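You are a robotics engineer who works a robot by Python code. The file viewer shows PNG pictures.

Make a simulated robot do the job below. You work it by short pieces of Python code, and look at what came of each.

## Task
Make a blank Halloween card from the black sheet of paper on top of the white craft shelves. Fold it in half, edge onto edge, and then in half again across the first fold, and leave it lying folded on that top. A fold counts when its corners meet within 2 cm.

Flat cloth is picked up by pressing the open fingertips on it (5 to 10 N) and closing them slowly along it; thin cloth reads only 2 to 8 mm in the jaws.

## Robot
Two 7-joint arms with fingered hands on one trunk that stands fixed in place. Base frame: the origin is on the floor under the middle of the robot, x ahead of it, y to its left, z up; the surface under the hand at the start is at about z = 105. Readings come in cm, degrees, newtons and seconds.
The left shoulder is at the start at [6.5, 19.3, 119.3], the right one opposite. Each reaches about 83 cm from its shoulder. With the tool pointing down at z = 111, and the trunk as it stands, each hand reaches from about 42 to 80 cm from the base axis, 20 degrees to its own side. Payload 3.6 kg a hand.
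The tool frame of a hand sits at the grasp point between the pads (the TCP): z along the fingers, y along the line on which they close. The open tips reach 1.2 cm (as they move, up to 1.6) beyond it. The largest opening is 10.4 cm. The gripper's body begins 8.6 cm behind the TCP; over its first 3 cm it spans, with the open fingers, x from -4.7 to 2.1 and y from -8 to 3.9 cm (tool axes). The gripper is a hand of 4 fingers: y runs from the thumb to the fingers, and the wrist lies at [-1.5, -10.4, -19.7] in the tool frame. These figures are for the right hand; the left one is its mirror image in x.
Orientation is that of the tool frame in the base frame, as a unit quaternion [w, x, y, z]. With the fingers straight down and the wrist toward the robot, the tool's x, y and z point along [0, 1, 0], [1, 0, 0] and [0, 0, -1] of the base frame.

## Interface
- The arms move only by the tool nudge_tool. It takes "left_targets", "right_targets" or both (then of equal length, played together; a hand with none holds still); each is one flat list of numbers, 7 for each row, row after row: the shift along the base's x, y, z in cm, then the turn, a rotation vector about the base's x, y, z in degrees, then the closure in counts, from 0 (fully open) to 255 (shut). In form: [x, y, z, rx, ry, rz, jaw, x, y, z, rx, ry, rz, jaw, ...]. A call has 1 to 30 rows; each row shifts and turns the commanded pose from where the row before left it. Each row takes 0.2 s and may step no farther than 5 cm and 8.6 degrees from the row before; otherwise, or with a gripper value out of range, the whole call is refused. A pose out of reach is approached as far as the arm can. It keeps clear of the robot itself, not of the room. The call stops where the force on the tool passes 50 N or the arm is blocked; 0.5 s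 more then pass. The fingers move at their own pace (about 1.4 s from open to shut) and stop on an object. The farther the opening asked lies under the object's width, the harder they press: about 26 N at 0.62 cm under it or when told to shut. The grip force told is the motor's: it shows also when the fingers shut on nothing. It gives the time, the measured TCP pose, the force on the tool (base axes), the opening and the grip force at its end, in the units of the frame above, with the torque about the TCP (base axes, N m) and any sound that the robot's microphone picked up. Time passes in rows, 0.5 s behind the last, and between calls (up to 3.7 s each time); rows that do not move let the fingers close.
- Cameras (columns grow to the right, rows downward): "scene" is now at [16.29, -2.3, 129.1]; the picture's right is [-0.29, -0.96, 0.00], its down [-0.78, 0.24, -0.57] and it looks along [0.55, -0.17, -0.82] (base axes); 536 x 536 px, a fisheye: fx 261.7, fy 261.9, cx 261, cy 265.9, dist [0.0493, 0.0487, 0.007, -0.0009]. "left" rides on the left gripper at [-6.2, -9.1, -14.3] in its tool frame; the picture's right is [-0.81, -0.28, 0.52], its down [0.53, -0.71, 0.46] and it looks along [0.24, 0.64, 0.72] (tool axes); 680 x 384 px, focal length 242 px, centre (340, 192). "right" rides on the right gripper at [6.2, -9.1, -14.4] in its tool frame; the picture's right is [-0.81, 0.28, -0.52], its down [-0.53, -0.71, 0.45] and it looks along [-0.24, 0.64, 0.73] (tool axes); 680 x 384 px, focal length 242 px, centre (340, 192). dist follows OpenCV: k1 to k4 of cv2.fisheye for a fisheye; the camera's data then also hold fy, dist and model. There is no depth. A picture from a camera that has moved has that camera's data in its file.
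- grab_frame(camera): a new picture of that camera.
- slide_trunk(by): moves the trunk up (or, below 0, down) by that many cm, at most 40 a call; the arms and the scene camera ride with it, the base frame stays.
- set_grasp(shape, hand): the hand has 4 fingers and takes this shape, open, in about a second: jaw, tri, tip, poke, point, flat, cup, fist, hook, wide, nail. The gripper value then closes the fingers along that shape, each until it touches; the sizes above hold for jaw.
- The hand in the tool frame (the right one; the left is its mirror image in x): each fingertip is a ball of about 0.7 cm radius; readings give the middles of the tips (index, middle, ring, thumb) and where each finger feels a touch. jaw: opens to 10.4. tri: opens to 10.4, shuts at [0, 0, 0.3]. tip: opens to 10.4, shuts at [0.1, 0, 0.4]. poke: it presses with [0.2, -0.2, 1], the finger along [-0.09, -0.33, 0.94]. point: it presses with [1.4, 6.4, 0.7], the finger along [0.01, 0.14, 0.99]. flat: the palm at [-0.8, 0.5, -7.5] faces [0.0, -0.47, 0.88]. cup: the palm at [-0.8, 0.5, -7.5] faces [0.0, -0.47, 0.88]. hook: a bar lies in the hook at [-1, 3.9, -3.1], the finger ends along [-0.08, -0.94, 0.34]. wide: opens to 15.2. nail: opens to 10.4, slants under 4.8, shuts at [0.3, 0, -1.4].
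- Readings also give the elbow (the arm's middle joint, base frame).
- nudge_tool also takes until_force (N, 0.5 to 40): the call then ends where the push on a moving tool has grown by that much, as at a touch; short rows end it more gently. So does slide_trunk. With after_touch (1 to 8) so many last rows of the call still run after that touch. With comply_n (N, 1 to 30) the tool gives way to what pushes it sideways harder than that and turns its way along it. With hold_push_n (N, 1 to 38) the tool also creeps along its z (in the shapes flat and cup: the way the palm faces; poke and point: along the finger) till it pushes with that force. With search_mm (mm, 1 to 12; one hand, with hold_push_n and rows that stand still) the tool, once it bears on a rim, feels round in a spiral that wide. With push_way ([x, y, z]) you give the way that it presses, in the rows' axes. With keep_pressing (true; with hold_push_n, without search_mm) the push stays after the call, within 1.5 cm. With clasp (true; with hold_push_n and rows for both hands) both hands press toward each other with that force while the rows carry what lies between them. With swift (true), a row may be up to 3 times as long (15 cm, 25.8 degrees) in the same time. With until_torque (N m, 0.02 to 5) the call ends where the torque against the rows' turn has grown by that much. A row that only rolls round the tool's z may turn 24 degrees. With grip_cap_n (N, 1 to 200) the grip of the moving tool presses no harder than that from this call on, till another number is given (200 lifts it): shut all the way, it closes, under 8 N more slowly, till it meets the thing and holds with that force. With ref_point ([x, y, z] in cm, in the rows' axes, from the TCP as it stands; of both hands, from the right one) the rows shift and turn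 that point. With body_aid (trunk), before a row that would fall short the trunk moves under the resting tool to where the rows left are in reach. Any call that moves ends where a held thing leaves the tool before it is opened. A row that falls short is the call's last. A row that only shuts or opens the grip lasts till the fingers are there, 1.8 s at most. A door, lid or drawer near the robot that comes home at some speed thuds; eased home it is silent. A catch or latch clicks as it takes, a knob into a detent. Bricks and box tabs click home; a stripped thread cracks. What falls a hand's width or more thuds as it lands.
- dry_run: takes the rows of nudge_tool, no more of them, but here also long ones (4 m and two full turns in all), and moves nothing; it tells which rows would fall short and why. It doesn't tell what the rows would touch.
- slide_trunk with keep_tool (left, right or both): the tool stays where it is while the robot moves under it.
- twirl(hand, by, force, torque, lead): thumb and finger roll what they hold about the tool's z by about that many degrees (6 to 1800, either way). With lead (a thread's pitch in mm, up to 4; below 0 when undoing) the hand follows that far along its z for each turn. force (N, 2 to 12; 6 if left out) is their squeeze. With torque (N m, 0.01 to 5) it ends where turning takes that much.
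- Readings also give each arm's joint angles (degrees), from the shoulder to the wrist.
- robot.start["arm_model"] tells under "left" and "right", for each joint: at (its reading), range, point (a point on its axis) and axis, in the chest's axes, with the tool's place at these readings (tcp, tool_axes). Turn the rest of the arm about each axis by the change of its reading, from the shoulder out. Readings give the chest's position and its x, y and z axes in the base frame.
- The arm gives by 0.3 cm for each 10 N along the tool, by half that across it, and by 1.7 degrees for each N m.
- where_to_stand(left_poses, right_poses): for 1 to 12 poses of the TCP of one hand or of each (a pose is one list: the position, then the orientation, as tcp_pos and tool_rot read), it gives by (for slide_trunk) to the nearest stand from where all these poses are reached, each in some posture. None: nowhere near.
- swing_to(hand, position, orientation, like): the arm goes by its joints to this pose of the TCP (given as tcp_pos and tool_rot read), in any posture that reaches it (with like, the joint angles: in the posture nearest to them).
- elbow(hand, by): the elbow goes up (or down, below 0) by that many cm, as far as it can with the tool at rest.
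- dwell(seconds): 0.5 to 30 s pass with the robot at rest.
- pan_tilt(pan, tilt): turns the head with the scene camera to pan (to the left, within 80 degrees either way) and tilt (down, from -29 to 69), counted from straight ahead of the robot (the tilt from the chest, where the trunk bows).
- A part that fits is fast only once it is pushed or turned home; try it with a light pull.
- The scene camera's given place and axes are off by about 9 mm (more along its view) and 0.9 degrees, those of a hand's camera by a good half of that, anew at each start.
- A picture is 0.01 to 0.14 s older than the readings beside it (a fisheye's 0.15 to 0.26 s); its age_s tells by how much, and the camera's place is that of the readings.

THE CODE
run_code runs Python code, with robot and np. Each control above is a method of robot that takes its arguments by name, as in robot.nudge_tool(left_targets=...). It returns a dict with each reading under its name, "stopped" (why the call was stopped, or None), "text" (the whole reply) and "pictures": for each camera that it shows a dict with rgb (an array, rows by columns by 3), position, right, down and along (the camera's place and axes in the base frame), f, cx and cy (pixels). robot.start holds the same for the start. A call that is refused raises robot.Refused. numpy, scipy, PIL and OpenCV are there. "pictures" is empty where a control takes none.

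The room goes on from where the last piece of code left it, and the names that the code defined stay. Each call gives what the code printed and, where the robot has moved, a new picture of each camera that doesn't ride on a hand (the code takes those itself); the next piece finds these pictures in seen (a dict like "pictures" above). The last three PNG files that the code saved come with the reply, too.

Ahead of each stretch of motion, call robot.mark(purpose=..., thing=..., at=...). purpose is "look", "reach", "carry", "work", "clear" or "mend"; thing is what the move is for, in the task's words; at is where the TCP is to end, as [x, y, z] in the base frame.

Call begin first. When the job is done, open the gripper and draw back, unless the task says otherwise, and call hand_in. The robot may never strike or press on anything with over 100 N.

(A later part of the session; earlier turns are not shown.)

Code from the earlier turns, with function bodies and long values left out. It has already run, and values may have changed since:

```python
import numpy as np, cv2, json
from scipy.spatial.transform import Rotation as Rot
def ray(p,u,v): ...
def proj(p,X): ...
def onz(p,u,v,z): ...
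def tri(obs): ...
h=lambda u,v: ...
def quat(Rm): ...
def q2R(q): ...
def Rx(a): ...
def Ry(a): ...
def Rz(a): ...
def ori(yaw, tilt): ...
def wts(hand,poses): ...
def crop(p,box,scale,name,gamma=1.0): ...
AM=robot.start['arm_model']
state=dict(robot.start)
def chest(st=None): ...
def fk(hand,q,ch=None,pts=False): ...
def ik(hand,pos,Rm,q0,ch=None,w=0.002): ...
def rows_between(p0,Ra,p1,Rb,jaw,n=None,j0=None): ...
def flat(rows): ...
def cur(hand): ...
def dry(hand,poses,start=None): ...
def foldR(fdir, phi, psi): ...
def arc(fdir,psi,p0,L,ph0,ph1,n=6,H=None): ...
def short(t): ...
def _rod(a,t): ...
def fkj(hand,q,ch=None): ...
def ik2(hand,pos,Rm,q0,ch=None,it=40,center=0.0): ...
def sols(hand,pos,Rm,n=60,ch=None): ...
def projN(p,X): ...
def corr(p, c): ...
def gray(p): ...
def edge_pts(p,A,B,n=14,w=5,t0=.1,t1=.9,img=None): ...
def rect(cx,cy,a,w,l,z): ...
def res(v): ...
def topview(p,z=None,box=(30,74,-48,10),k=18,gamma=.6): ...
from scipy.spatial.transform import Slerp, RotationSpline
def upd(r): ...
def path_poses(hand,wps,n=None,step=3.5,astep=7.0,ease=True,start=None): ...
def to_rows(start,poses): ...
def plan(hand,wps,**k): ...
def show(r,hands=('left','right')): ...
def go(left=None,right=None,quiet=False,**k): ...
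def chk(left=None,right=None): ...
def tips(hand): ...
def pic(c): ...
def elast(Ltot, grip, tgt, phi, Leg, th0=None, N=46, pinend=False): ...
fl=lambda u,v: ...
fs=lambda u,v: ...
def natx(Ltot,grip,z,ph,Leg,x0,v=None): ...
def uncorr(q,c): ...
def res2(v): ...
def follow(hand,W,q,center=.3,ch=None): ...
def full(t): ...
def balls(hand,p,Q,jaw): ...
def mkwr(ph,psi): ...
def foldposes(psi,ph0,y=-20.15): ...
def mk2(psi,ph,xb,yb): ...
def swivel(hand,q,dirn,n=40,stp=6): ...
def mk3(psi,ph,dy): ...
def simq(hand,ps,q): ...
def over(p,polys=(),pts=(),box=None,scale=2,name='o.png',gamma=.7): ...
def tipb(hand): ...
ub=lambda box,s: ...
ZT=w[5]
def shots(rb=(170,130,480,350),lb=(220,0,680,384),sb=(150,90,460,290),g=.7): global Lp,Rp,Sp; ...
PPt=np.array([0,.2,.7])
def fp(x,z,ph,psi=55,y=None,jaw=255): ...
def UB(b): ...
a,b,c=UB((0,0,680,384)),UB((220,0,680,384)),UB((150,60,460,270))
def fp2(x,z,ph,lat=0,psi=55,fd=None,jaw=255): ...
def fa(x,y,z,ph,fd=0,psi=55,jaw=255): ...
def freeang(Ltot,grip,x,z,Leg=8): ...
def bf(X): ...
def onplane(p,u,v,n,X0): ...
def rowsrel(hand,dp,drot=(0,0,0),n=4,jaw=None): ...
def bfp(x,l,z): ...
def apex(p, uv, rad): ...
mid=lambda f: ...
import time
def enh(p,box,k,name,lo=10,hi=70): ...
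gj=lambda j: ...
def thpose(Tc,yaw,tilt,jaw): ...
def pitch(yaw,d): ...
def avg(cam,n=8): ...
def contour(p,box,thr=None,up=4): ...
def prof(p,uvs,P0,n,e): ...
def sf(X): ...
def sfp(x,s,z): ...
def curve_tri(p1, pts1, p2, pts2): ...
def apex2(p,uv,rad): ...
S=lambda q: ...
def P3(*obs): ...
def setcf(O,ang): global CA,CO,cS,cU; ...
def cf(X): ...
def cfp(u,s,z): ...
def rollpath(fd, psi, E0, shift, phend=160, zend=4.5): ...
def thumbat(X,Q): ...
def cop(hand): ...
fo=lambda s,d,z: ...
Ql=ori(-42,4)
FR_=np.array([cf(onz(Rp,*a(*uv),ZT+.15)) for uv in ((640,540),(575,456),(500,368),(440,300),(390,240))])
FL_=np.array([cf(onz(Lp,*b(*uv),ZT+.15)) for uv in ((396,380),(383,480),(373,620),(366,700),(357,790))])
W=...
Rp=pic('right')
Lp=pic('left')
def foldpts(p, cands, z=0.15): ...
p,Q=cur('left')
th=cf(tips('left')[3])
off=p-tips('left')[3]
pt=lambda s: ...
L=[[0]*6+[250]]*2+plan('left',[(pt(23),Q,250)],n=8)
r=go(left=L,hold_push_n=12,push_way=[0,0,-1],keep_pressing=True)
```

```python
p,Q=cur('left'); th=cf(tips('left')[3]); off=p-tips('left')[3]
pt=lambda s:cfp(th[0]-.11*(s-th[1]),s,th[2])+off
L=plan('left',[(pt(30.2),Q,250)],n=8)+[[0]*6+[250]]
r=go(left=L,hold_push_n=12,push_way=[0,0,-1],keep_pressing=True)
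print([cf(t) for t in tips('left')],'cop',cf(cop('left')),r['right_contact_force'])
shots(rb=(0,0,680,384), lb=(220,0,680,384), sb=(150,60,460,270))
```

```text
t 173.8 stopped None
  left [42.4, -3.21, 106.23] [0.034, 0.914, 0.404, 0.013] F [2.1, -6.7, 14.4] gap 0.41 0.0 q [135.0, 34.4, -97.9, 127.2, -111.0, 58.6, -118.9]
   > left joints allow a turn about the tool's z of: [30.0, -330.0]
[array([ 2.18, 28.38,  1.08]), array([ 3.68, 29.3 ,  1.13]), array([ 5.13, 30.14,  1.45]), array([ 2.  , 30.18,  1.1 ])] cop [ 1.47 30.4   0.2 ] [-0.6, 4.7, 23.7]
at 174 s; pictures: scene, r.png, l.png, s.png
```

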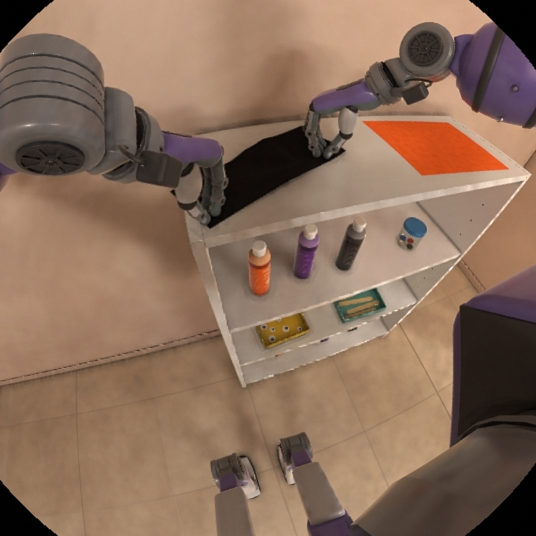

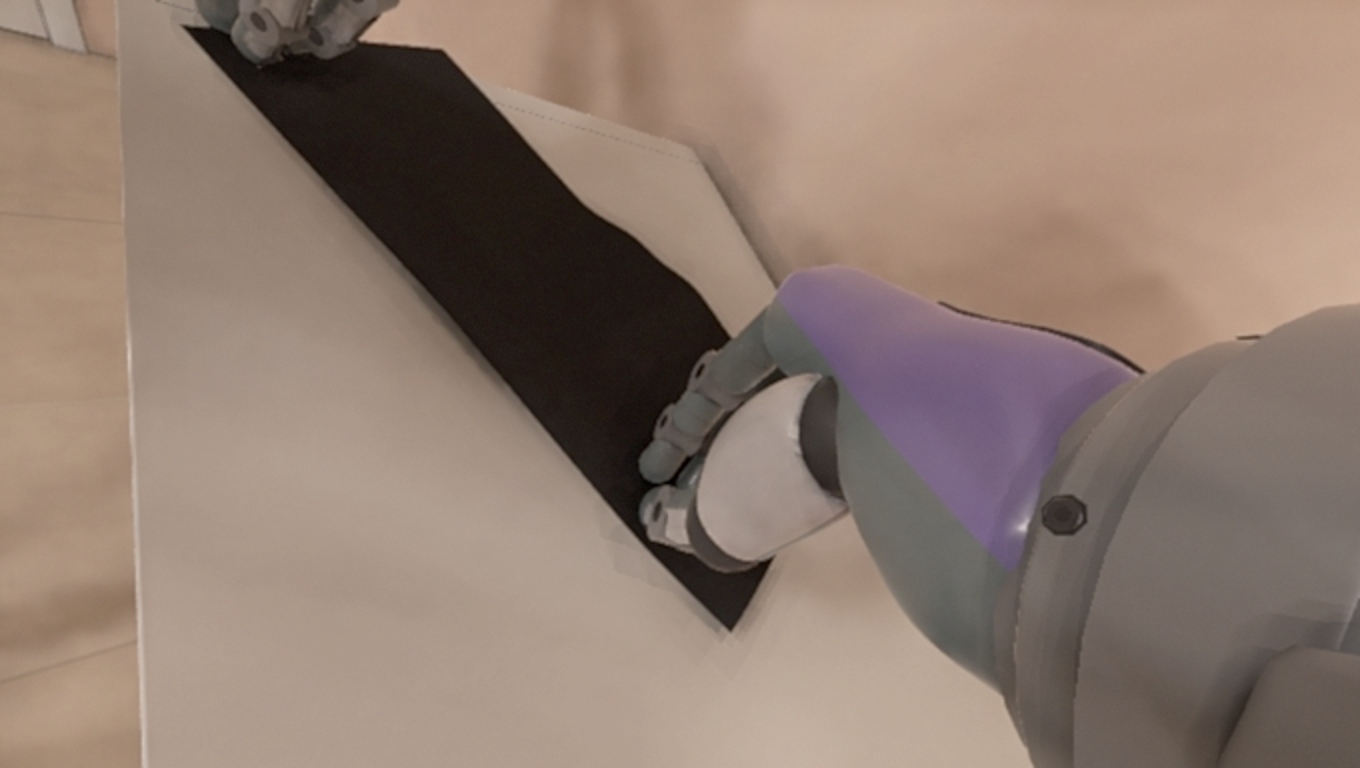

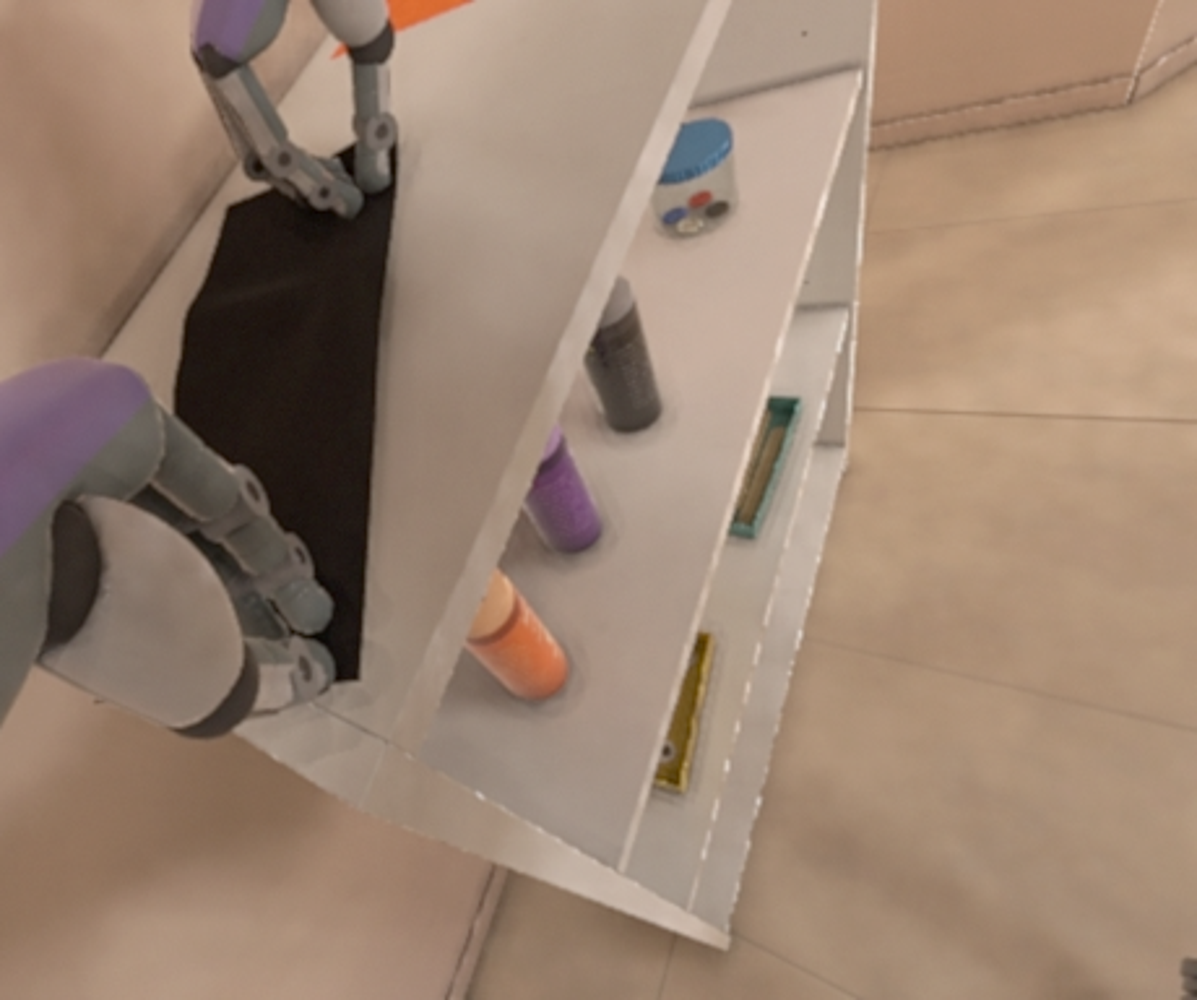

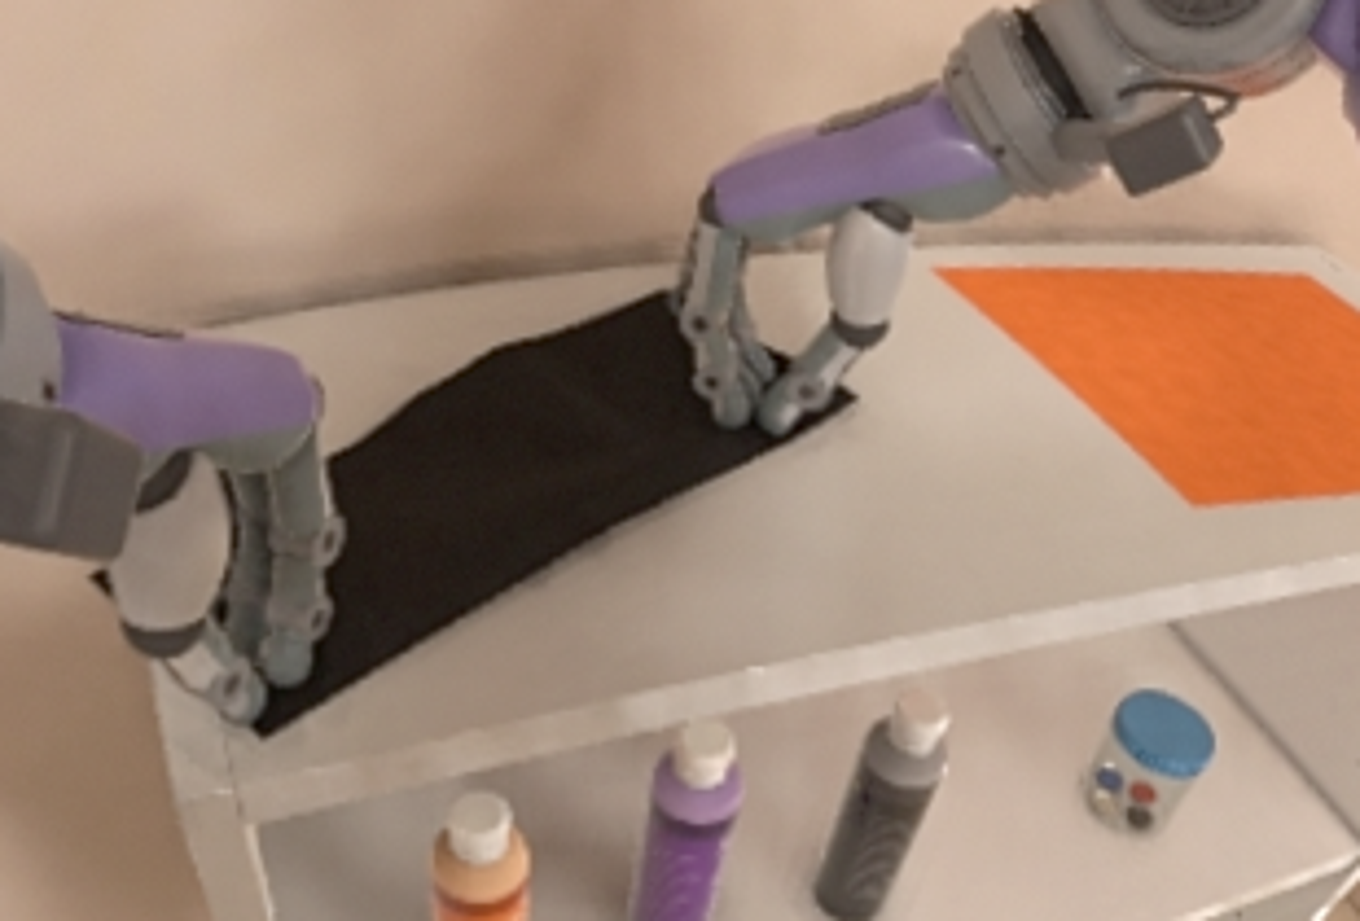

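```python
print(state['left_joint angles'],state['chest position'],state['chest axes'])
from scipy.optimize import least_squares
def iks(hand,pos,Rm,n=14,seed=0):
    rg=np.array(AM[hand]['range']); rng=np.random.default_rng(seed); out=[]
    def res(q):
        p,Q,P,J=fkj(hand,q,None); return np.r_[p-pos,20*Rot.from_matrix(Q@Rm.T).as_rotvec(),.05*((q-rg.mean(1))/(rg[:,1]-rg[:,0])*2)**3]
    for i in range(n):
        s=least_squares(res,rg[:,0]+(.1+.8*rng.random(7))*(rg[:,1]-rg[:,0]),bounds=(rg[:,0],rg[:,1]),max_nfev=60)
        e=np.linalg.norm(s.fun[:6])
        if all(np.abs(s.x-o[0]).max()>25 for o in out): out.append((s.x,e))
    return sorted(out,key=lambda o:o[1])
t0=time.time()
for ph,z in ((120,8),(140,6),(160,4.5)):
    for psi in (30,55,80):
        Q=foldR(-66.5,ph,psi); p_=np.array([50,-14,ZT+z])-Q@PPt
        o=iks('left',p_,Q,n=8)
        print(ph,psi,[(x[0].round().astype(int).tolist(),round(x[1],1)) for x in o[:2]])
print(time.time()-t0)
```

```text
[135.0, 34.4, -97.9, 127.2, -111.0, 58.6, -118.9] [4.47, 0.14, 120.25] [[0.8998, -0.0003, -0.4364], [0.0, 1.0, -0.0008], [0.4364, 0.0007, 0.8998]]
120 30 [([125, -14, -72, 67, -114, 103, 172], np.float64(0.0)), ([155, -15, -113, 67, -66, 71, 172], np.float64(0.0))]
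120 55 [([124, -11, -79, 87, -129, 103, 171], np.float64(0.0)), ([142, -10, -96, 87, 70, -87, 0], np.float64(0.0))]
120 80 [([133, -9, -97, 103, 42, -96, -3], np.float64(0.0)), ([150, -12, -109, 103, -125, 82, -171], np.float64(0.0))]
140 30 [([133, -23, -90, 49, -97, 102, 161], np.float64(1.7)), ([142, -17, -101, 72, -90, 91, -172], np.float64(7.0))]
140 55 [([136, -21, -96, 69, -106, 98, 161], np.float64(0.0)), ([136, -21, -96, 69, 74, -98, -19], np.float64(0.0))]
140 80 [([134, -14, -99, 93, 54, -97, -20], np.float64(0.0)), ([128, -14, -94, 93, -132, 101, 156], np.float64(0.0))]
160 30 [([128, -23, -90, 52, -103, 111, 155], np.float64(6.2)), ([128, -23, -90, 52, 77, -111, -25], np.float64(6.2))]
160 55 [([125, -23, -90, 65, -118, 111, 144], np.float64(3.0)), ([125, -23, -90, 65, 62, -111, -36], np.float64(3.0))]
160 80 [([132, -21, -101, 80, 62, -101, -38], np.float64(0.0)), ([125, -20, -95, 80, -127, 107, 138], np.float64(0.0))]
4.314890384674072
at 174 s; pictures: none, as the robot has not moved
```

```python
for Leg in (9,13):
    print('Leg',Leg)
    for ph in (120,140,160):
        row=[]
        for z in (4.5,6,8,10):
            th0=None
            for t in (.5,.75,1):   # continuation
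                th0,x,zz,Fx,Nn,km=elast(30.48,1.5,(-2-(1-t)*16,z+(1-t)*8),ph*(.5+.5*t),Leg,th0)
            row.append('z%.1f: Fx/N %.2f N %.0f top %.1f at %.1f left %.1f R %.1f'%(z,Fx/max(Nn,1e-6),Nn,zz.max(),x[zz.argmax()],x.min(),1/km))
        print(' ',ph,' | '.join(row))
```

```text
Leg 9
  120 z4.5: Fx/N -0.13 N 78 top 5.1 at -11.3 left -13.8 R 2.2 | z6.0: Fx/N 0.22 N 52 top 13.7 at 0.0 left -2.6 R 3.7 | z8.0: Fx/N 0.38 N 36 top 12.7 at 0.0 left -3.0 R 4.3 | z10.0: Fx/N 0.10 N 59 top 10.0 at -2.0 left -13.2 R 3.0
  140 z4.5: Fx/N -0.09 N 71 top 5.4 at -11.0 left -13.8 R 2.4 | z6.0: Fx/N 0.16 N 67 top 14.0 at 0.0 left -3.4 R 3.0 | z8.0: Fx/N 0.05 N 59 top 8.0 at -2.0 left -13.6 R 2.9 | z10.0: Fx/N 0.12 N 52 top 10.0 at -2.0 left -13.2 R 3.3
  160 z4.5: Fx/N -0.07 N 64 top 5.9 at -10.6 left -13.8 R 2.6 | z6.0: Fx/N 0.14 N 81 top 14.0 at 0.0 left -4.7 R 2.6 | z8.0: Fx/N 0.07 N 52 top 8.0 at -2.0 left -13.5 R 3.2 | z10.0: Fx/N 0.13 N 45 top 10.0 at -2.0 left -13.1 R 3.6
Leg 13
  120 z4.5: Fx/N -0.19 N 190 top 5.2 at -10.6 left -13.7 R 2.2 | z6.0: Fx/N -0.11 N 178 top 6.0 at -2.0 left -13.7 R 2.4 | z8.0: Fx/N 0.96 N 41 top 13.6 at 0.0 left -3.0 R 4.3 | z10.0: Fx/N 1.97 N 24 top 12.4 at 0.0 left -3.6 R 3.9
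  140 z4.5: Fx/N -0.16 N 171 top 5.6 at -11.0 left -13.8 R 2.4 | z6.0: Fx/N 0.24 N 128 top 15.3 at 0.0 left -3.4 R 3.1 | z8.0: Fx/N 0.53 N 71 top 13.8 at 0.0 left -4.1 R 3.8 | z10.0: Fx/N 0.09 N 117 top 10.0 at -2.0 left -13.2 R 3.4
  160 z4.5: Fx/N -0.14 N 149 top 6.1 at -10.5 left -13.7 R 2.6 | z6.0: Fx/N 0.18 N 168 top 15.1 at 0.0 left -4.6 R 2.7 | z8.0: Fx/N 0.01 N 116 top 8.0 at -2.0 left -13.4 R 3.3 | z10.0: Fx/N 0.09 N 96 top 10.0 at -2.0 left -13.1 R 3.8
at 174 s; pictures: none, as the robot has not moved
```

```python
shots(rb=(0,0,680,384),lb=(0,0,680,384),sb=(100,40,480,330))
```

```text
at 174 s; pictures: r.png, l.png, s.png
```

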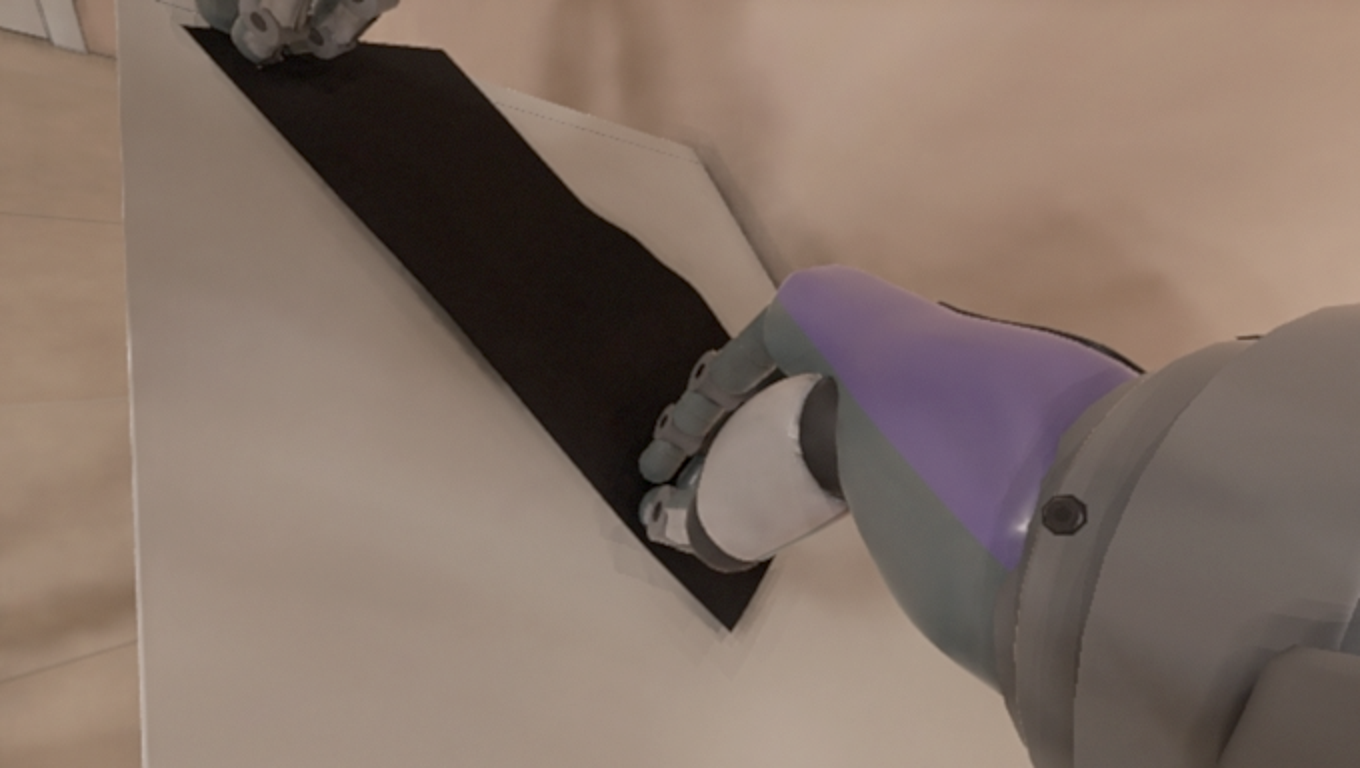

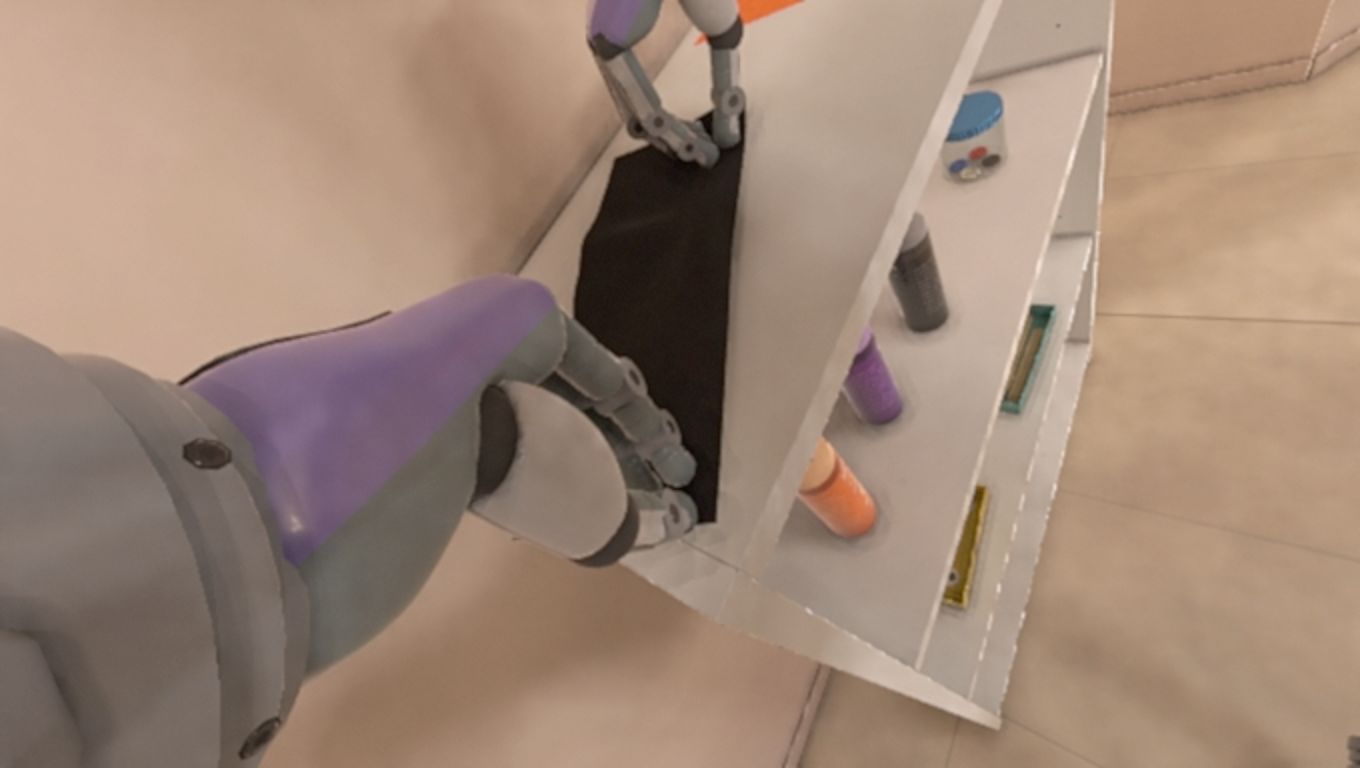

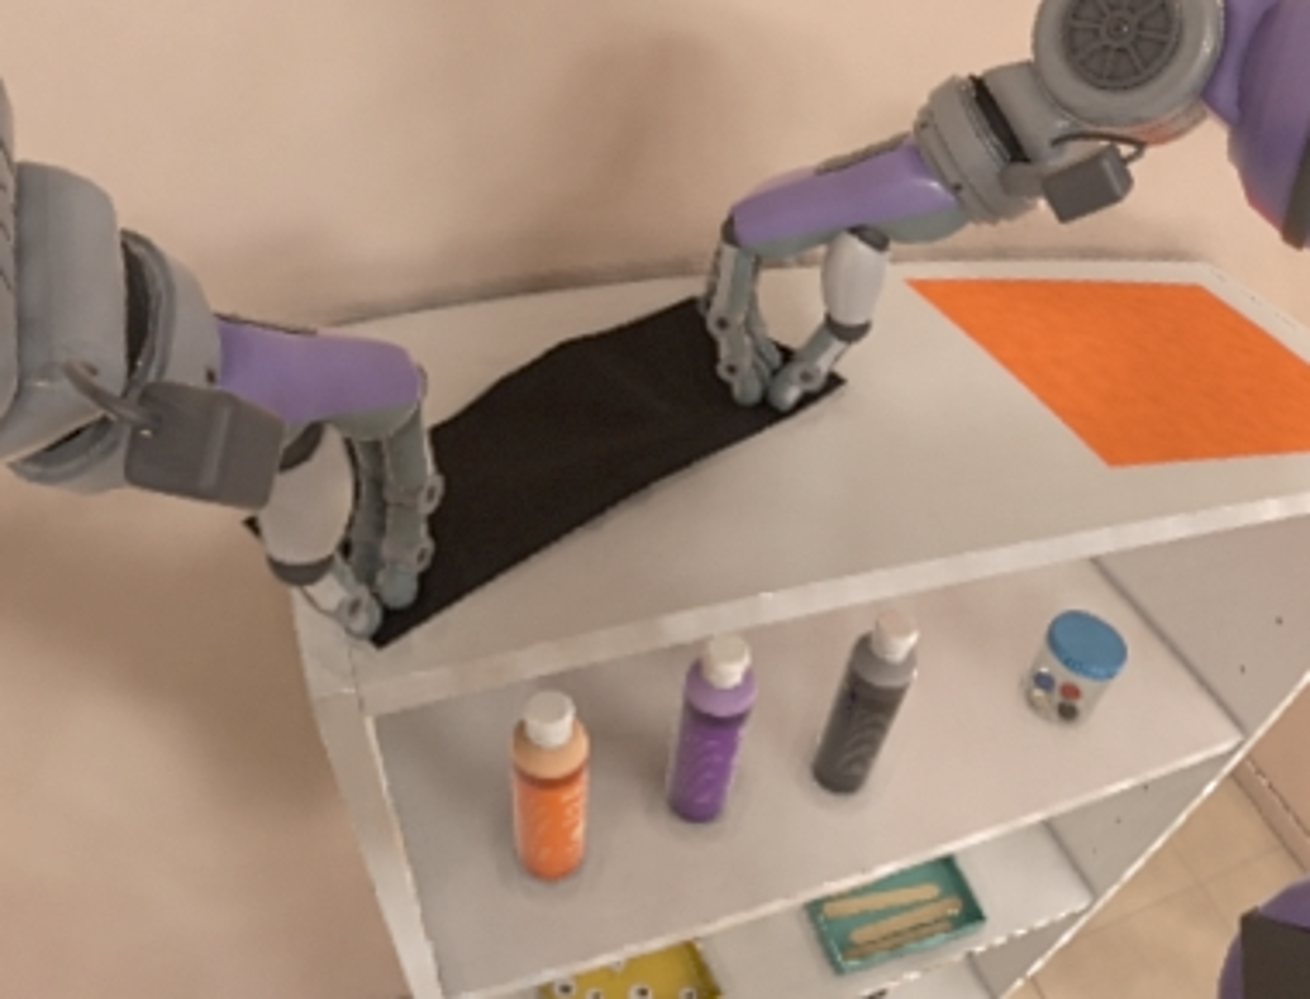

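```python
print(AM['left']['range']); print(chest())
u_=Rz(23.5)@[1.,0,0]; s_=Rz(23.5)@[0,1.,0]
NL=np.array([40.7,-2.9,ZT])
def pathopt(hand,W,q0,wm=1.0):
    # follow the poses, pushing away from the joint limits
    rg=np.array(AM[hand]['range']); q=np.array(q0,float); out=[]
    for p,Q in W:
        qp=q.copy()
        def res(x):
            pp,QQ,P,J=fkj(hand,x,None)
            return np.r_[3*(pp-p),60*Rot.from_matrix(QQ@Q.T).as_rotvec(),wm*((x-rg.mean(1))/(rg[:,1]-rg[:,0])*2)**7,.01*(x-qp)]
        s=least_squares(res,np.clip(q,rg[:,0]+.01,rg[:,1]-.01),bounds=(rg[:,0],rg[:,1]),max_nfev=40); q=s.x
        out.append((q.copy(),np.linalg.norm(s.fun[:6])/3,np.minimum(q-rg[:,0],rg[:,1]-q).min(),fkj(hand,q)[2]))
    return out
def dense(W,k=3):
    o=[W[0]]
    for (p,Q),(p2,Q2) in zip(W[:-1],W[1:]):
        sl=Slerp([0,1],Rot.from_matrix(np.array([Q,Q2])))
        for t in np.arange(1,k+1)/k: o.append((p*(1-t)+p2*t,sl(t).as_matrix()))
    return o
for psi in (55,70,85):
  for shift in (0,7):
    G=NL+s_*6+u_*3.5-s_*1.5
    W=dense(rollpath(-66.5,psi,G[:2],shift,160,4.5))
    S=[s for s in iks('left',*W[-1],n=10) if s[1]<.3]
    for q,e in S[:3]:
        o=pathopt('left',W[::-1],q)
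        print(psi,shift,'end',o[0][0].round(0),'start',o[-1][0].round(0),'maxerr %.1f'%max(x[1] for x in o),'margin %.0f'%min(x[2] for x in o),'elbow0',o[-1][3][3].round(0),'elbowE',o[0][3][3].round(0))
```

```text
[[-66.0, 170.0], [-23.0, 147.0], [-147.0, 147.0], [2.0, 144.0], [-164.0, 164.0], [-115.0, 115.0], [-172.0, 172.0]]
(array([  4.47,   0.14, 120.25]), array([[ 0.9 ,  0.  ,  0.44],
       [-0.  ,  1.  ,  0.  ],
       [-0.44, -0.  ,  0.9 ]]))
85 7 end [ 128.  -22.  -98.   79.   55. -102.  -43.] start [ 160.  -23. -142.  139.   46. -115.  154.] maxerr 9.6 margin 0 elbow0 [ 28.   6. 137.] elbowE [ 33.   5. 125.]
85 7 end [ 128.  -22.  -98.   79. -126.  102.  137.] start [  12.    4.  -46.  125. -123.  -44.   70.] maxerr 13.4 margin 0 elbow0 [ 1. 20. 88.] elbowE [ 34.   5. 125.]
at 174 s; pictures: none, as the robot has not moved
```

```python
print(AM['right']['range'])
import time
t0=time.time()
q_low=[6,14,32,126,128,-57,-58]
for fd in (0,-20,-35):
  for psi in (55,70,85):
    for Gy in (-12,-20):
      for shift in (0,6):
        W=dense(rollpath(fd,psi,[37.5,Gy],shift,165,4.0),2)
        o=pathopt('right',W,q_low)
        print(fd,psi,Gy,shift,'start',o[0][0].round(0),'end',o[-1][0].round(0),'maxerr %.1f'%max(x[1] for x in o),'margin %.0f'%min(x[2] for x in o),'elb0',o[0][3][3].round(0),'wr0',o[0][3][5].round(0),'wrE',o[-1][3][5].round(0))
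print(time.time()-t0)
```

```text
[[-66.0, 170.0], [-23.0, 147.0], [-147.0, 147.0], [2.0, 144.0], [-164.0, 164.0], [-115.0, 115.0], [-172.0, 172.0]]
0 55 -12 0 start [  4.   6.  21. 133. 118. -52. -62.] end [ 117.   15.  -73.   11.  116. -103.   57.] maxerr 4.7 margin 1 elb0 [ -2. -23.  90.] wr0 [ 24. -30.  99.] wrE [ 66. -30. 122.]
0 55 -12 6 start [  4.   6.  21. 133. 118. -52. -62.] end [ 118.   16.  -85.   13.  128. -110.   55.] maxerr 0.6 margin 0 elb0 [ -2. -23.  90.] wr0 [ 24. -30.  99.] wrE [ 66. -30. 122.]
0 55 -20 0 start [  8.  10.  34. 125. 127. -62. -59.] end [ 118.   22.  -76.   11.  117. -106.   52.] maxerr 5.9 margin 8 elb0 [ -1. -26.  90.] wr0 [ 24. -38.  99.] wrE [ 64. -37. 123.]
0 55 -20 6 start [  8.  10.  34. 125. 127. -62. -59.] end [ 119.   23.  -92.   12.  132. -112.   49.] maxerr 1.9 margin 3 elb0 [ -1. -26.  90.] wr0 [ 24. -38.  99.] wrE [ 64. -37. 122.]
0 70 -12 0 start [ 13.   9.  20. 123. 126. -64. -58.] end [ 114.   17.  -60.   12.  109. -101.   65.] maxerr 1.6 margin 10 elb0 [  2. -25.  89.] wr0 [ 29. -32.  97.] wrE [ 65. -32. 121.]
0 70 -12 6 start [ 13.   9.  20. 123. 126. -64. -58.] end [105.  34. -59.  50. 117. -96.  82.] maxerr 0.0 margin 9 elb0 [  2. -25.  89.] wr0 [ 29. -32.  97.] wrE [ 62. -32. 120.]
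0 70 -20 0 start [ 17.  13.  32. 114. 132. -74. -54.] end [ 115.   24.  -65.   11.  114. -103.   60.] maxerr 3.1 margin 9 elb0 [  4. -28.  89.] wr0 [ 29. -40.  97.] wrE [ 63. -39. 121.]
0 70 -20 6 start [ 17.  13.  32. 114. 132. -74. -54.] end [ 112.   36.  -72.   34.  125. -102.   68.] maxerr 0.0 margin 13 elb0 [  4. -28.  89.] wr0 [ 29. -40.  97.] wrE [ 62. -40. 120.]
0 85 -12 0 start [ 22.   9.  18. 111. 132. -77. -53.] end [ 99.  28. -41.  44. 102. -91.  89.] maxerr 0.0 margin 20 elb0 [  7. -25.  89.] wr0 [ 34. -32.  96.] wrE [ 63. -32. 119.]
0 85 -12 6 start [ 22.   9.  18. 111. 132. -77. -53.] end [ 87.  39. -36.  72. 104. -88. 102.] maxerr 0.0 margin 16 elb0 [  7. -25.  89.] wr0 [ 34. -32.  96.] wrE [ 57. -32. 119.]
0 85 -20 0 start [ 25.  14.  28. 102. 137. -86. -49.] end [109.  28. -50.  20. 107. -98.  72.] maxerr 0.0 margin 17 elb0 [  9. -28.  89.] wr0 [ 34. -40.  96.] wrE [ 62. -40. 119.]
0 85 -20 6 start [ 25.  14.  28. 102. 137. -86. -49.] end [ 92.  45. -42.  61. 112. -92.  91.] maxerr 0.0 margin 23 elb0 [  9. -28.  89.] wr0 [ 34. -40.  96.] wrE [ 57. -40. 119.]
-20 55 -12 0 start [ -7.  -2.  13. 143. 112. -34. -75.] end [ 116.   26.  -68.   12.  114. -104.   63.] maxerr 4.1 margin 0 elb0 [ -9. -19.  92.] wr0 [ 19. -24.  99.] wrE [ 63. -40. 122.]
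-20 55 -12 6 start [ -7.  -2.  13. 143. 112. -34. -75.] end [106.  45. -63.  55. 118. -96.  84.] maxerr 4.8 margin 0 elb0 [ -9. -19.  92.] wr0 [ 19. -24.  99.] wrE [ 59. -38. 122.]
-20 55 -20 0 start [ -2.   0.  32. 137. 120. -45. -68.] end [ 117.   33.  -71.   11.  114. -105.   59.] maxerr 3.3 margin 0 elb0 [ -6. -21.  91.] wr0 [ 19. -32.  99.] wrE [ 60. -47. 122.]
-20 55 -20 6 start [ -2.   0.  32. 137. 120. -45. -68.] end [ 114.   44.  -77.   34.  125. -104.   67.] maxerr 1.8 margin 0 elb0 [ -6. -21.  91.] wr0 [ 19. -32.  99.] wrE [ 59. -46. 122.]
-20 70 -12 0 start [  1.   1.  19. 134. 120. -49. -68.] end [ 99.  40. -42.  49. 103. -93.  90.] maxerr 1.0 margin 0 elb0 [ -4. -20.  90.] wr0 [ 23. -28.  97.] wrE [ 59. -41. 120.]
-20 70 -12 6 start [  1.   1.  19. 134. 120. -49. -68.] end [ 85.  48. -34.  75. 105. -90. 103.] maxerr 1.9 margin 0 elb0 [ -4. -20.  90.] wr0 [ 23. -28.  97.] wrE [ 53. -39. 120.]
-20 70 -20 0 start [  6.   4.  34. 127. 127. -58. -62.] end [ 113.   35.  -54.   14.  106. -102.   68.] maxerr 0.2 margin 6 elb0 [ -2. -23.  89.] wr0 [ 23. -36.  97.] wrE [ 59. -49. 121.]
-20 70 -20 6 start [  6.   4.  34. 127. 127. -58. -62.] end [ 93.  54. -42.  61. 112. -94.  90.] maxerr 0.0 margin 4 elb0 [ -2. -23.  89.] wr0 [ 23. -36.  97.] wrE [ 53. -47. 120.]
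-20 85 -12 0 start [ 10.   3.  21. 124. 127. -62. -62.] end [ 80.  40. -19.  72.  90. -87. 110.] maxerr 0.0 margin 5 elb0 [  0. -22.  89.] wr0 [ 27. -30.  96.] wrE [ 54. -40. 119.]
-20 85 -12 6 start [ 10.   3.  21. 124. 127. -62. -62.] end [ 68.  45. -13.  92.  92. -85. 120.] maxerr 0.0 margin 2 elb0 [  0. -22.  89.] wr0 [ 27. -30.  96.] wrE [ 48. -38. 119.]
-20 85 -20 0 start [ 14.   7.  33. 116. 133. -71. -57.] end [ 88.  48. -28.  56. 100. -89.  97.] maxerr 0.0 margin 14 elb0 [  3. -25.  89.] wr0 [ 27. -38.  96.] wrE [ 54. -48. 119.]
-20 85 -20 6 start [ 14.   7.  33. 116. 133. -71. -57.] end [ 72.  56. -19.  80. 104. -84. 108.] maxerr 0.0 margin 11 elb0 [  3. -25.  89.] wr0 [ 27. -38.  96.] wrE [ 48. -46. 119.]
-35 55 -12 0 start [ -14.  -10.    4.  144.  122.  -25. -103.] end [-53. 128.  72.  51. 147. -82.  77.] maxerr 7.5 margin 0 elb0 [-11. -14.  94.] wr0 [ 17. -19.  98.] wrE [ 56. -46. 122.]
-35 55 -12 6 start [ -14.  -10.    4.  144.  122.  -25. -103.] end [-45. 117.  65.  76. 145. -71.  85.] maxerr 8.4 margin 0 elb0 [-11. -14.  94.] wr0 [ 17. -19.  98.] wrE [ 51. -43. 122.]
-35 55 -20 0 start [-10.  -6.  23. 144. 120. -30. -82.] end [ 116.   41.  -66.   13.  112. -105.   64.] maxerr 4.5 margin 0 elb0 [-10. -17.  93.] wr0 [ 17. -27.  99.] wrE [ 55. -54. 122.]
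-35 55 -20 6 start [-10.  -6.  23. 144. 120. -30. -82.] end [ 97.  60. -50.  59. 116. -97.  86.] maxerr 5.3 margin 0 elb0 [-10. -17.  93.] wr0 [ 17. -27.  99.] wrE [ 51. -51. 122.]
-35 70 -12 0 start [ -8.  -5.  12. 140. 120. -36. -83.] end [ 80.  52. -23.  73.  98. -88. 107.] maxerr 4.4 margin 0 elb0 [ -9. -17.  92.] wr0 [ 19. -23.  97.] wrE [ 51. -45. 120.]
-35 70 -12 6 start [ -8.  -5.  12. 140. 120. -36. -83.] end [ 67.  56. -15.  92.  99. -85. 118.] maxerr 5.3 margin 0 elb0 [ -9. -17.  92.] wr0 [ 19. -23.  97.] wrE [ 46. -42. 120.]
-35 70 -20 0 start [ -2.  -3.  30. 135. 125. -45. -72.] end [ 89.  55. -31.  53. 102. -94.  92.] maxerr 1.5 margin 0 elb0 [ -6. -19.  91.] wr0 [ 19. -31.  97.] wrE [ 51. -53. 120.]
-35 70 -20 6 start [ -2.  -3.  30. 135. 125. -45. -72.] end [ 70.  62. -17.  78. 106. -89. 105.] maxerr 2.4 margin 0 elb0 [ -6. -19.  91.] wr0 [ 19. -31.  97.] wrE [ 46. -50. 120.]
-35 85 -12 0 start [  1.  -2.  18. 132. 125. -50. -73.] end [ 63.  46.  -2.  90.  83. -85. 124.] maxerr 1.8 margin 0 elb0 [ -4. -19.  90.] wr0 [ 23. -27.  96.] wrE [ 46. -43. 119.]
-35 85 -12 6 start [  1.  -2.  18. 132. 125. -50. -73.] end [ 52.  48.   4. 106.  84. -83. 134.] maxerr 2.9 margin 0 elb0 [ -4. -19.  90.] wr0 [ 23. -27.  96.] wrE [ 41. -40. 119.]
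-35 85 -20 0 start [  7.   0.  33. 125. 130. -60. -65.] end [ 67.  54.  -5.  75.  92. -86. 112.] maxerr 0.0 margin 4 elb0 [ -2. -21.  89.] wr0 [ 23. -35.  96.] wrE [ 46. -51. 119.]
-35 85 -20 6 start [  7.   0.  33. 125. 130. -60. -65.] end [ 51.  57.   6.  94.  94. -82. 121.] maxerr 0.0 margin 0 elb0 [ -2. -21.  89.] wr0 [ 23. -35.  96.] wrE [ 41. -48. 119.]
12.644589900970459
at 174 s; pictures: none, as the robot has not moved
```

```python
import matplotlib
matplotlib.use('Agg')
import matplotlib.pyplot as plt
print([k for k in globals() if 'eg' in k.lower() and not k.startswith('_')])
t0=time.time()
res={}
for Leg in (7,10,13):
    for (sh,z,ph) in [(5,8,125),(5,7,140),(5,6,150),(5,6,165),(5,9,150),(5,8,165),(5,6,180),(2.5,6,140),(2.5,6,160),(2.5,6,180),(0.5,6,140),(0.5,5.5,160),(0.5,5.5,180),(0.5,7.5,160)]:
        # sh: shortfall of the flap's end; grip 2 cm inside the end
        gx=-sh-2.0
        v,x,zz,Fx,Nn,km=elast(30.48,2.0,(gx,z),ph,Leg,N=36)
        res[(Leg,sh,z,ph)]=(x,zz)
        print(Leg,sh,z,ph,'Fx/N %.2f'%(Fx/Nn),'N %.0f'%Nn,'rmin %.1f'%(1/km),'apex %.1f'%x.min(),'top %.1f'%zz.max())
print(time.time()-t0)
```

```text
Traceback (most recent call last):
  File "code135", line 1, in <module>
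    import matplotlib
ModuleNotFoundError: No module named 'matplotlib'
at 174 s; pictures: none, as the robot has not moved
```

```python
t0=time.time()
res={}
for Leg in (7,10,13):
    for (sh,z,ph) in [(5,8,125),(5,7,140),(5,6,150),(5,6,165),(5,9,150),(5,8,165),(5,6,180),(2.5,6,140),(2.5,6,160),(2.5,6,180),(0.5,6,140),(0.5,5.5,160),(0.5,5.5,180),(0.5,7.5,160)]:
        gx=-sh-2.0
        v,x,zz,Fx,Nn,km=elast(30.48,2.0,(gx,z),ph,Leg,N=36)
        res[(Leg,sh,z,ph)]=(x,zz)
        print(Leg,sh,z,ph,'Fx/N %.2f'%(Fx/Nn),'N %.0f'%Nn,'rmin %.1f'%(1/km),'apex %.1f'%x.min(),'top %.1f'%zz.max())
print(time.time()-t0)
```

```text
7 5 8 125 Fx/N 0.10 N 49 rmin 2.4 apex -15.9 top 8.0
7 5 7 140 Fx/N 0.08 N 48 rmin 2.4 apex -16.1 top 7.0
7 5 6 150 Fx/N 0.04 N 49 rmin 2.3 apex -16.3 top 6.0
7 5 6 165 Fx/N 0.05 N 45 rmin 2.5 apex -16.2 top 6.0
7 5 9 150 Fx/N 0.15 N 39 rmin 3.0 apex -15.7 top 9.0
7 5 8 165 Fx/N 0.12 N 38 rmin 3.0 apex -15.8 top 8.0
7 5 6 180 Fx/N 0.06 N 41 rmin 2.7 apex -16.1 top 6.3
7 2.5 6 140 Fx/N 0.02 N 47 rmin 2.3 apex -15.0 top 6.0
7 2.5 6 160 Fx/N 0.05 N 43 rmin 2.5 apex -14.9 top 6.0
7 2.5 6 180 Fx/N 0.06 N 38 rmin 2.8 apex -14.8 top 6.5
7 0.5 6 140 Fx/N 0.02 N 44 rmin 2.4 apex -13.9 top 6.0
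7 0.5 5.5 160 Fx/N 0.03 N 41 rmin 2.5 apex -13.9 top 5.9
7 0.5 5.5 180 Fx/N 0.05 N 37 rmin 2.8 apex -13.7 top 6.5
7 0.5 7.5 160 Fx/N 0.10 N 37 rmin 2.9 apex -13.7 top 7.5
10 5 8 125 Fx/N 0.08 N 101 rmin 2.5 apex -15.9 top 8.0
10 5 7 140 Fx/N 0.04 N 100 rmin 2.5 apex -16.1 top 7.0
10 5 6 150 Fx/N -0.00 N 101 rmin 2.4 apex -16.2 top 6.0
10 5 6 165 Fx/N -0.00 N 90 rmin 2.6 apex -16.1 top 6.1
10 5 9 150 Fx/N 0.13 N 74 rmin 3.1 apex -15.6 top 9.0
10 5 8 165 Fx/N 0.08 N 72 rmin 3.1 apex -15.8 top 8.0
10 5 6 180 Fx/N -0.01 N 78 rmin 2.8 apex -16.0 top 6.5
10 2.5 6 140 Fx/N -0.03 N 96 rmin 2.4 apex -14.9 top 6.0
10 2.5 6 160 Fx/N -0.02 N 83 rmin 2.7 apex -14.8 top 6.2
10 2.5 6 180 Fx/N -0.02 N 70 rmin 2.9 apex -14.7 top 6.8
10 0.5 6 140 Fx/N -0.05 N 87 rmin 2.5 apex -13.8 top 6.0
10 0.5 5.5 160 Fx/N -0.05 N 78 rmin 2.7 apex -13.8 top 6.2
10 0.5 5.5 180 Fx/N -0.04 N 67 rmin 2.9 apex -13.6 top 6.8
10 0.5 7.5 160 Fx/N 0.03 N 68 rmin 3.1 apex -13.6 top 7.5
13 5 8 125 Fx/N 0.07 N 196 rmin 2.5 apex -15.9 top 8.0
13 5 7 140 Fx/N 0.02 N 193 rmin 2.5 apex -16.1 top 7.0
13 5 6 150 Fx/N -0.03 N 196 rmin 2.4 apex -16.2 top 6.0
13 5 6 165 Fx/N -0.03 N 171 rmin 2.6 apex -16.1 top 6.1
13 5 9 150 Fx/N 0.12 N 138 rmin 3.2 apex -15.6 top 9.0
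13 5 8 165 Fx/N 0.06 N 134 rmin 3.1 apex -15.8 top 8.0
13 5 6 180 Fx/N -0.05 N 145 rmin 2.8 apex -16.0 top 6.6
13 2.5 6 140 Fx/N -0.06 N 184 rmin 2.5 apex -14.9 top 6.0
13 2.5 6 160 Fx/N -0.05 N 157 rmin 2.7 apex -14.8 top 6.3
13 2.5 6 180 Fx/N -0.06 N 129 rmin 3.0 apex -14.6 top 6.9
13 0.5 6 140 Fx/N -0.08 N 165 rmin 2.6 apex -13.8 top 6.0
13 0.5 5.5 160 Fx/N -0.09 N 147 rmin 2.7 apex -13.7 top 6.3
13 0.5 5.5 180 Fx/N -0.09 N 123 rmin 3.0 apex -13.6 top 6.9
13 0.5 7.5 160 Fx/N -0.00 N 125 rmin 3.1 apex -13.5 top 7.5
1.264847993850708
at 174 s; pictures: none, as the robot has not moved
```

```python
RP=[(-28.45,.3,5),(-27.4,4,28),(-25,7.8,52),(-21,10.6,78),(-16,11.3,106),(-11,9.8,135),(-7,7.5,160),(-2.5,6.3,168)]
for Leg in (7,11):
    v=None
    for gx,z,ph in RP:
        v,x,zz,Fx,Nn,km=elast(30.48,2.0,(gx,z),ph,Leg,th0=v,N=36,pinend=True)
        print(Leg,gx,z,ph,'Fx %.0f N %.0f'%(Fx,Nn),'rmin %.1f'%(1/km),'top %.1f'%zz.max())
def rollW(NR,fd,psi,lg=4.3,RP=RP):
    f=Rz(fd)@[1.,0,0]; l=Rz(fd)@[0,1.,0]; out=[]
    for gx,z,ph in RP:
        Q=foldR(fd,ph,psi); out.append((np.r_[NR,ZT]+f*gx+l*lg+[0,0,z]-Q@PPt,Q))
    return out
for NRx,NRy,fd,psi in [(63,-24,0,85),(63,-24,0,75),(62,-24,0,85),(61,-24,0,85),(62,-21,0,85),(62,-27,0,85),(62,-26,-8,85)]:
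    o=pathopt('right',dense(rollW([NRx,NRy],fd,psi),2),q_low)
    print(NRx,NRy,fd,psi,'start',o[0][0].round(0),'end',o[-1][0].round(0),'maxerr %.1f'%max(x[1] for x in o),'margin %.0f'%min(x[2] for x in o),'elb0',o[0][3][3].round(0),'wr0',o[0][3][5].round(0),'wrE',o[-1][3][5].round(0))
print(tips('right'),cur('right')[0],cop('right'))
for yaw,X in ((111.5,(57.3,-23)),(103.5,(57,-24))):
    Q=ori(yaw,-2); P=thumbat([X[0],X[1],ZT+1.1],Q)
    print(P,dry('right',[(P,Q)]))
    print(pathopt('right',dense([cur('right'),(P,Q)],6),state['right_joint angles'])[-1][:3])
```

```text
7 -28.45 0.3 5 Fx 145 N 33 rmin 26.7 top 0.3
7 -27.4 4 28 Fx 39 N 35 rmin 8.3 top 4.0
7 -25 7.8 52 Fx 15 N 28 rmin 7.4 top 7.8
7 -21 10.6 78 Fx 13 N 30 rmin 5.4 top 10.6
7 -16 11.3 106 Fx 12 N 36 rmin 3.9 top 11.3
7 -11 9.8 135 Fx 9 N 41 rmin 3.1 top 9.8
7 -7 7.5 160 Fx 4 N 41 rmin 2.8 top 7.5
7 -2.5 6.3 168 Fx 2 N 37 rmin 2.7 top 6.5
11 -28.45 0.3 5 Fx 204 N 30 rmin 47.8 top 0.3
11 -27.4 4 28 Fx 136 N 58 rmin 9.8 top 4.0
11 -25 7.8 52 Fx 75 N 61 rmin 7.4 top 7.8
11 -21 10.6 78 Fx 56 N 71 rmin 5.5 top 10.6
11 -16 11.3 106 Fx 43 N 88 rmin 4.0 top 11.3
11 -11 9.8 135 Fx 24 N 102 rmin 3.2 top 9.8
11 -7 7.5 160 Fx 6 N 99 rmin 2.9 top 7.5
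11 -2.5 6.3 168 Fx -2 N 86 rmin 3.0 top 6.9
63 -24 0 85 start [ 24.  12.  29. 102. 142. -93. -61.] end [101.  43. -50.  52. 115. -95.  91.] maxerr 0.0 margin 20 elb0 [  8. -27.  89.] wr0 [ 33. -40.  94.] wrE [ 59. -40. 122.]
63 -24 0 75 start [ 19.   9.  33. 109. 139. -88. -64.] end [ 114.   34.  -72.   29.  126. -103.   73.] maxerr 0.0 margin 12 elb0 [  5. -26.  89.] wr0 [ 30. -40.  95.] wrE [ 62. -40. 122.]
62 -24 0 85 start [ 23.  12.  30. 104. 142. -94. -60.] end [ 99.  45. -48.  57. 115. -94.  93.] maxerr 0.0 margin 18 elb0 [  7. -27.  89.] wr0 [ 32. -40.  94.] wrE [ 58. -40. 122.]
61 -24 0 85 start [ 21.  12.  31. 105. 143. -94. -60.] end [ 97.  47. -47.  61. 115. -93.  95.] maxerr 0.0 margin 17 elb0 [  6. -27.  89.] wr0 [ 31. -40.  94.] wrE [ 57. -40. 122.]
62 -21 0 85 start [ 21.  10.  26. 107. 140. -91. -62.] end [ 96.  43. -45.  62. 113. -92.  98.] maxerr 0.0 margin 14 elb0 [  6. -26.  89.] wr0 [ 32. -37.  94.] wrE [ 58. -37. 122.]
62 -27 0 85 start [ 24.  15.  33.  99. 145. -97. -59.] end [102.  46. -53.  51. 118. -96.  88.] maxerr 0.0 margin 18 elb0 [  8. -29.  90.] wr0 [ 32. -43.  94.] wrE [ 58. -43. 122.]
62 -26 -8 85 start [ 19.   8.  30. 110. 138. -87. -64.] end [ 92.  47. -38.  64. 109. -91. 101.] maxerr 0.0 margin 11 elb0 [  5. -25.  89.] wr0 [ 30. -38.  94.] wrE [ 55. -41. 122.]
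[[ 52.54 -24.3  105.97]
 [ 53.77 -25.54 105.95]
 [ 54.85 -26.75 106.19]
 [ 51.86 -25.89 106.06]] [ 52.31 -25.26 106.29] [ 51.54 -25.99 104.97]
[ 56.98 -22.2  106.14] every row is in reach
right fingertips at the last pose, as now bent (base frame): [[56.1, -22.0, 104.1], [57.8, -21.3, 104.1], [59.3, -20.7, 104.4], [57.4, -23.2, 104.4]]
(array([-52.56, 145.76,  78.47,  47.78, 135.28, -97.13, -95.56]), np.float64(0.04084561094046649), np.float64(1.2360196143458495))
[ 56.8  -23.16 106.14] every row is in reach
right fingertips at the last pose, as now bent (base frame): [[56.0, -22.8, 104.1], [57.8, -22.4, 104.1], [59.3, -22.0, 104.4], [57.1, -24.2, 104.4]]
(array([-50.93, 141.4 ,  76.36,  53.43, 136.45, -91.33, -88.69]), np.float64(0.019622401469464472), np.float64(5.603361173369166))
at 174 s; pictures: scene
```

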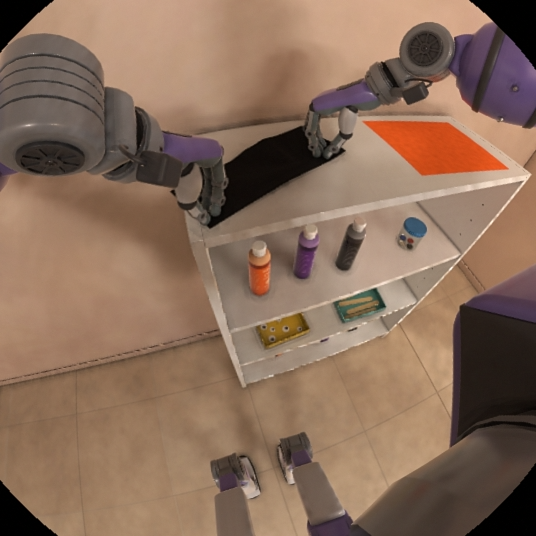

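```python
p,Q=cur('left')
rows=plan('left',[(p+[0,0.3,5],ori(-44,4),250),(np.array([50,0,115.]),ori(-55,2),250)],step=3.5)
print(len(rows),full(chk(left=rows)))
robot.mark(purpose='clear',thing='black sheet of paper',at=[50,0,114])
r=go(left=rows)
show(r,['right'])
shots(rb=(0,0,500,384),lb=(200,0,680,384),sb=(150,60,460,270))
```

```text
6 every row is in reach
t 175.7 stopped None
  left [49.98, 0.17, 114.39] [0.012, 0.953, 0.303, 0.004] F [-0.3, 0.0, -0.2] gap 0.11 0.0 q [136.1, 35.9, -89.6, 102.4, -80.7, 60.9, -165.1]
   > left joints allow a turn about the tool's z of: [0.0, -170.0]
t 175.7 stopped None
  right [52.5, -25.31, 106.26] [0.018, 0.382, 0.923, 0.037] F [0.2, 3.6, 24.4] gap 0.7 0.0 q [-22.9, 114.4, 47.9, 102.6, 118.9, -43.5, -21.8]
   > left joints allow a turn about the tool's z of: [0.0, -170.0]
at 176 s; pictures: scene, r.png, l.png, s.png
```

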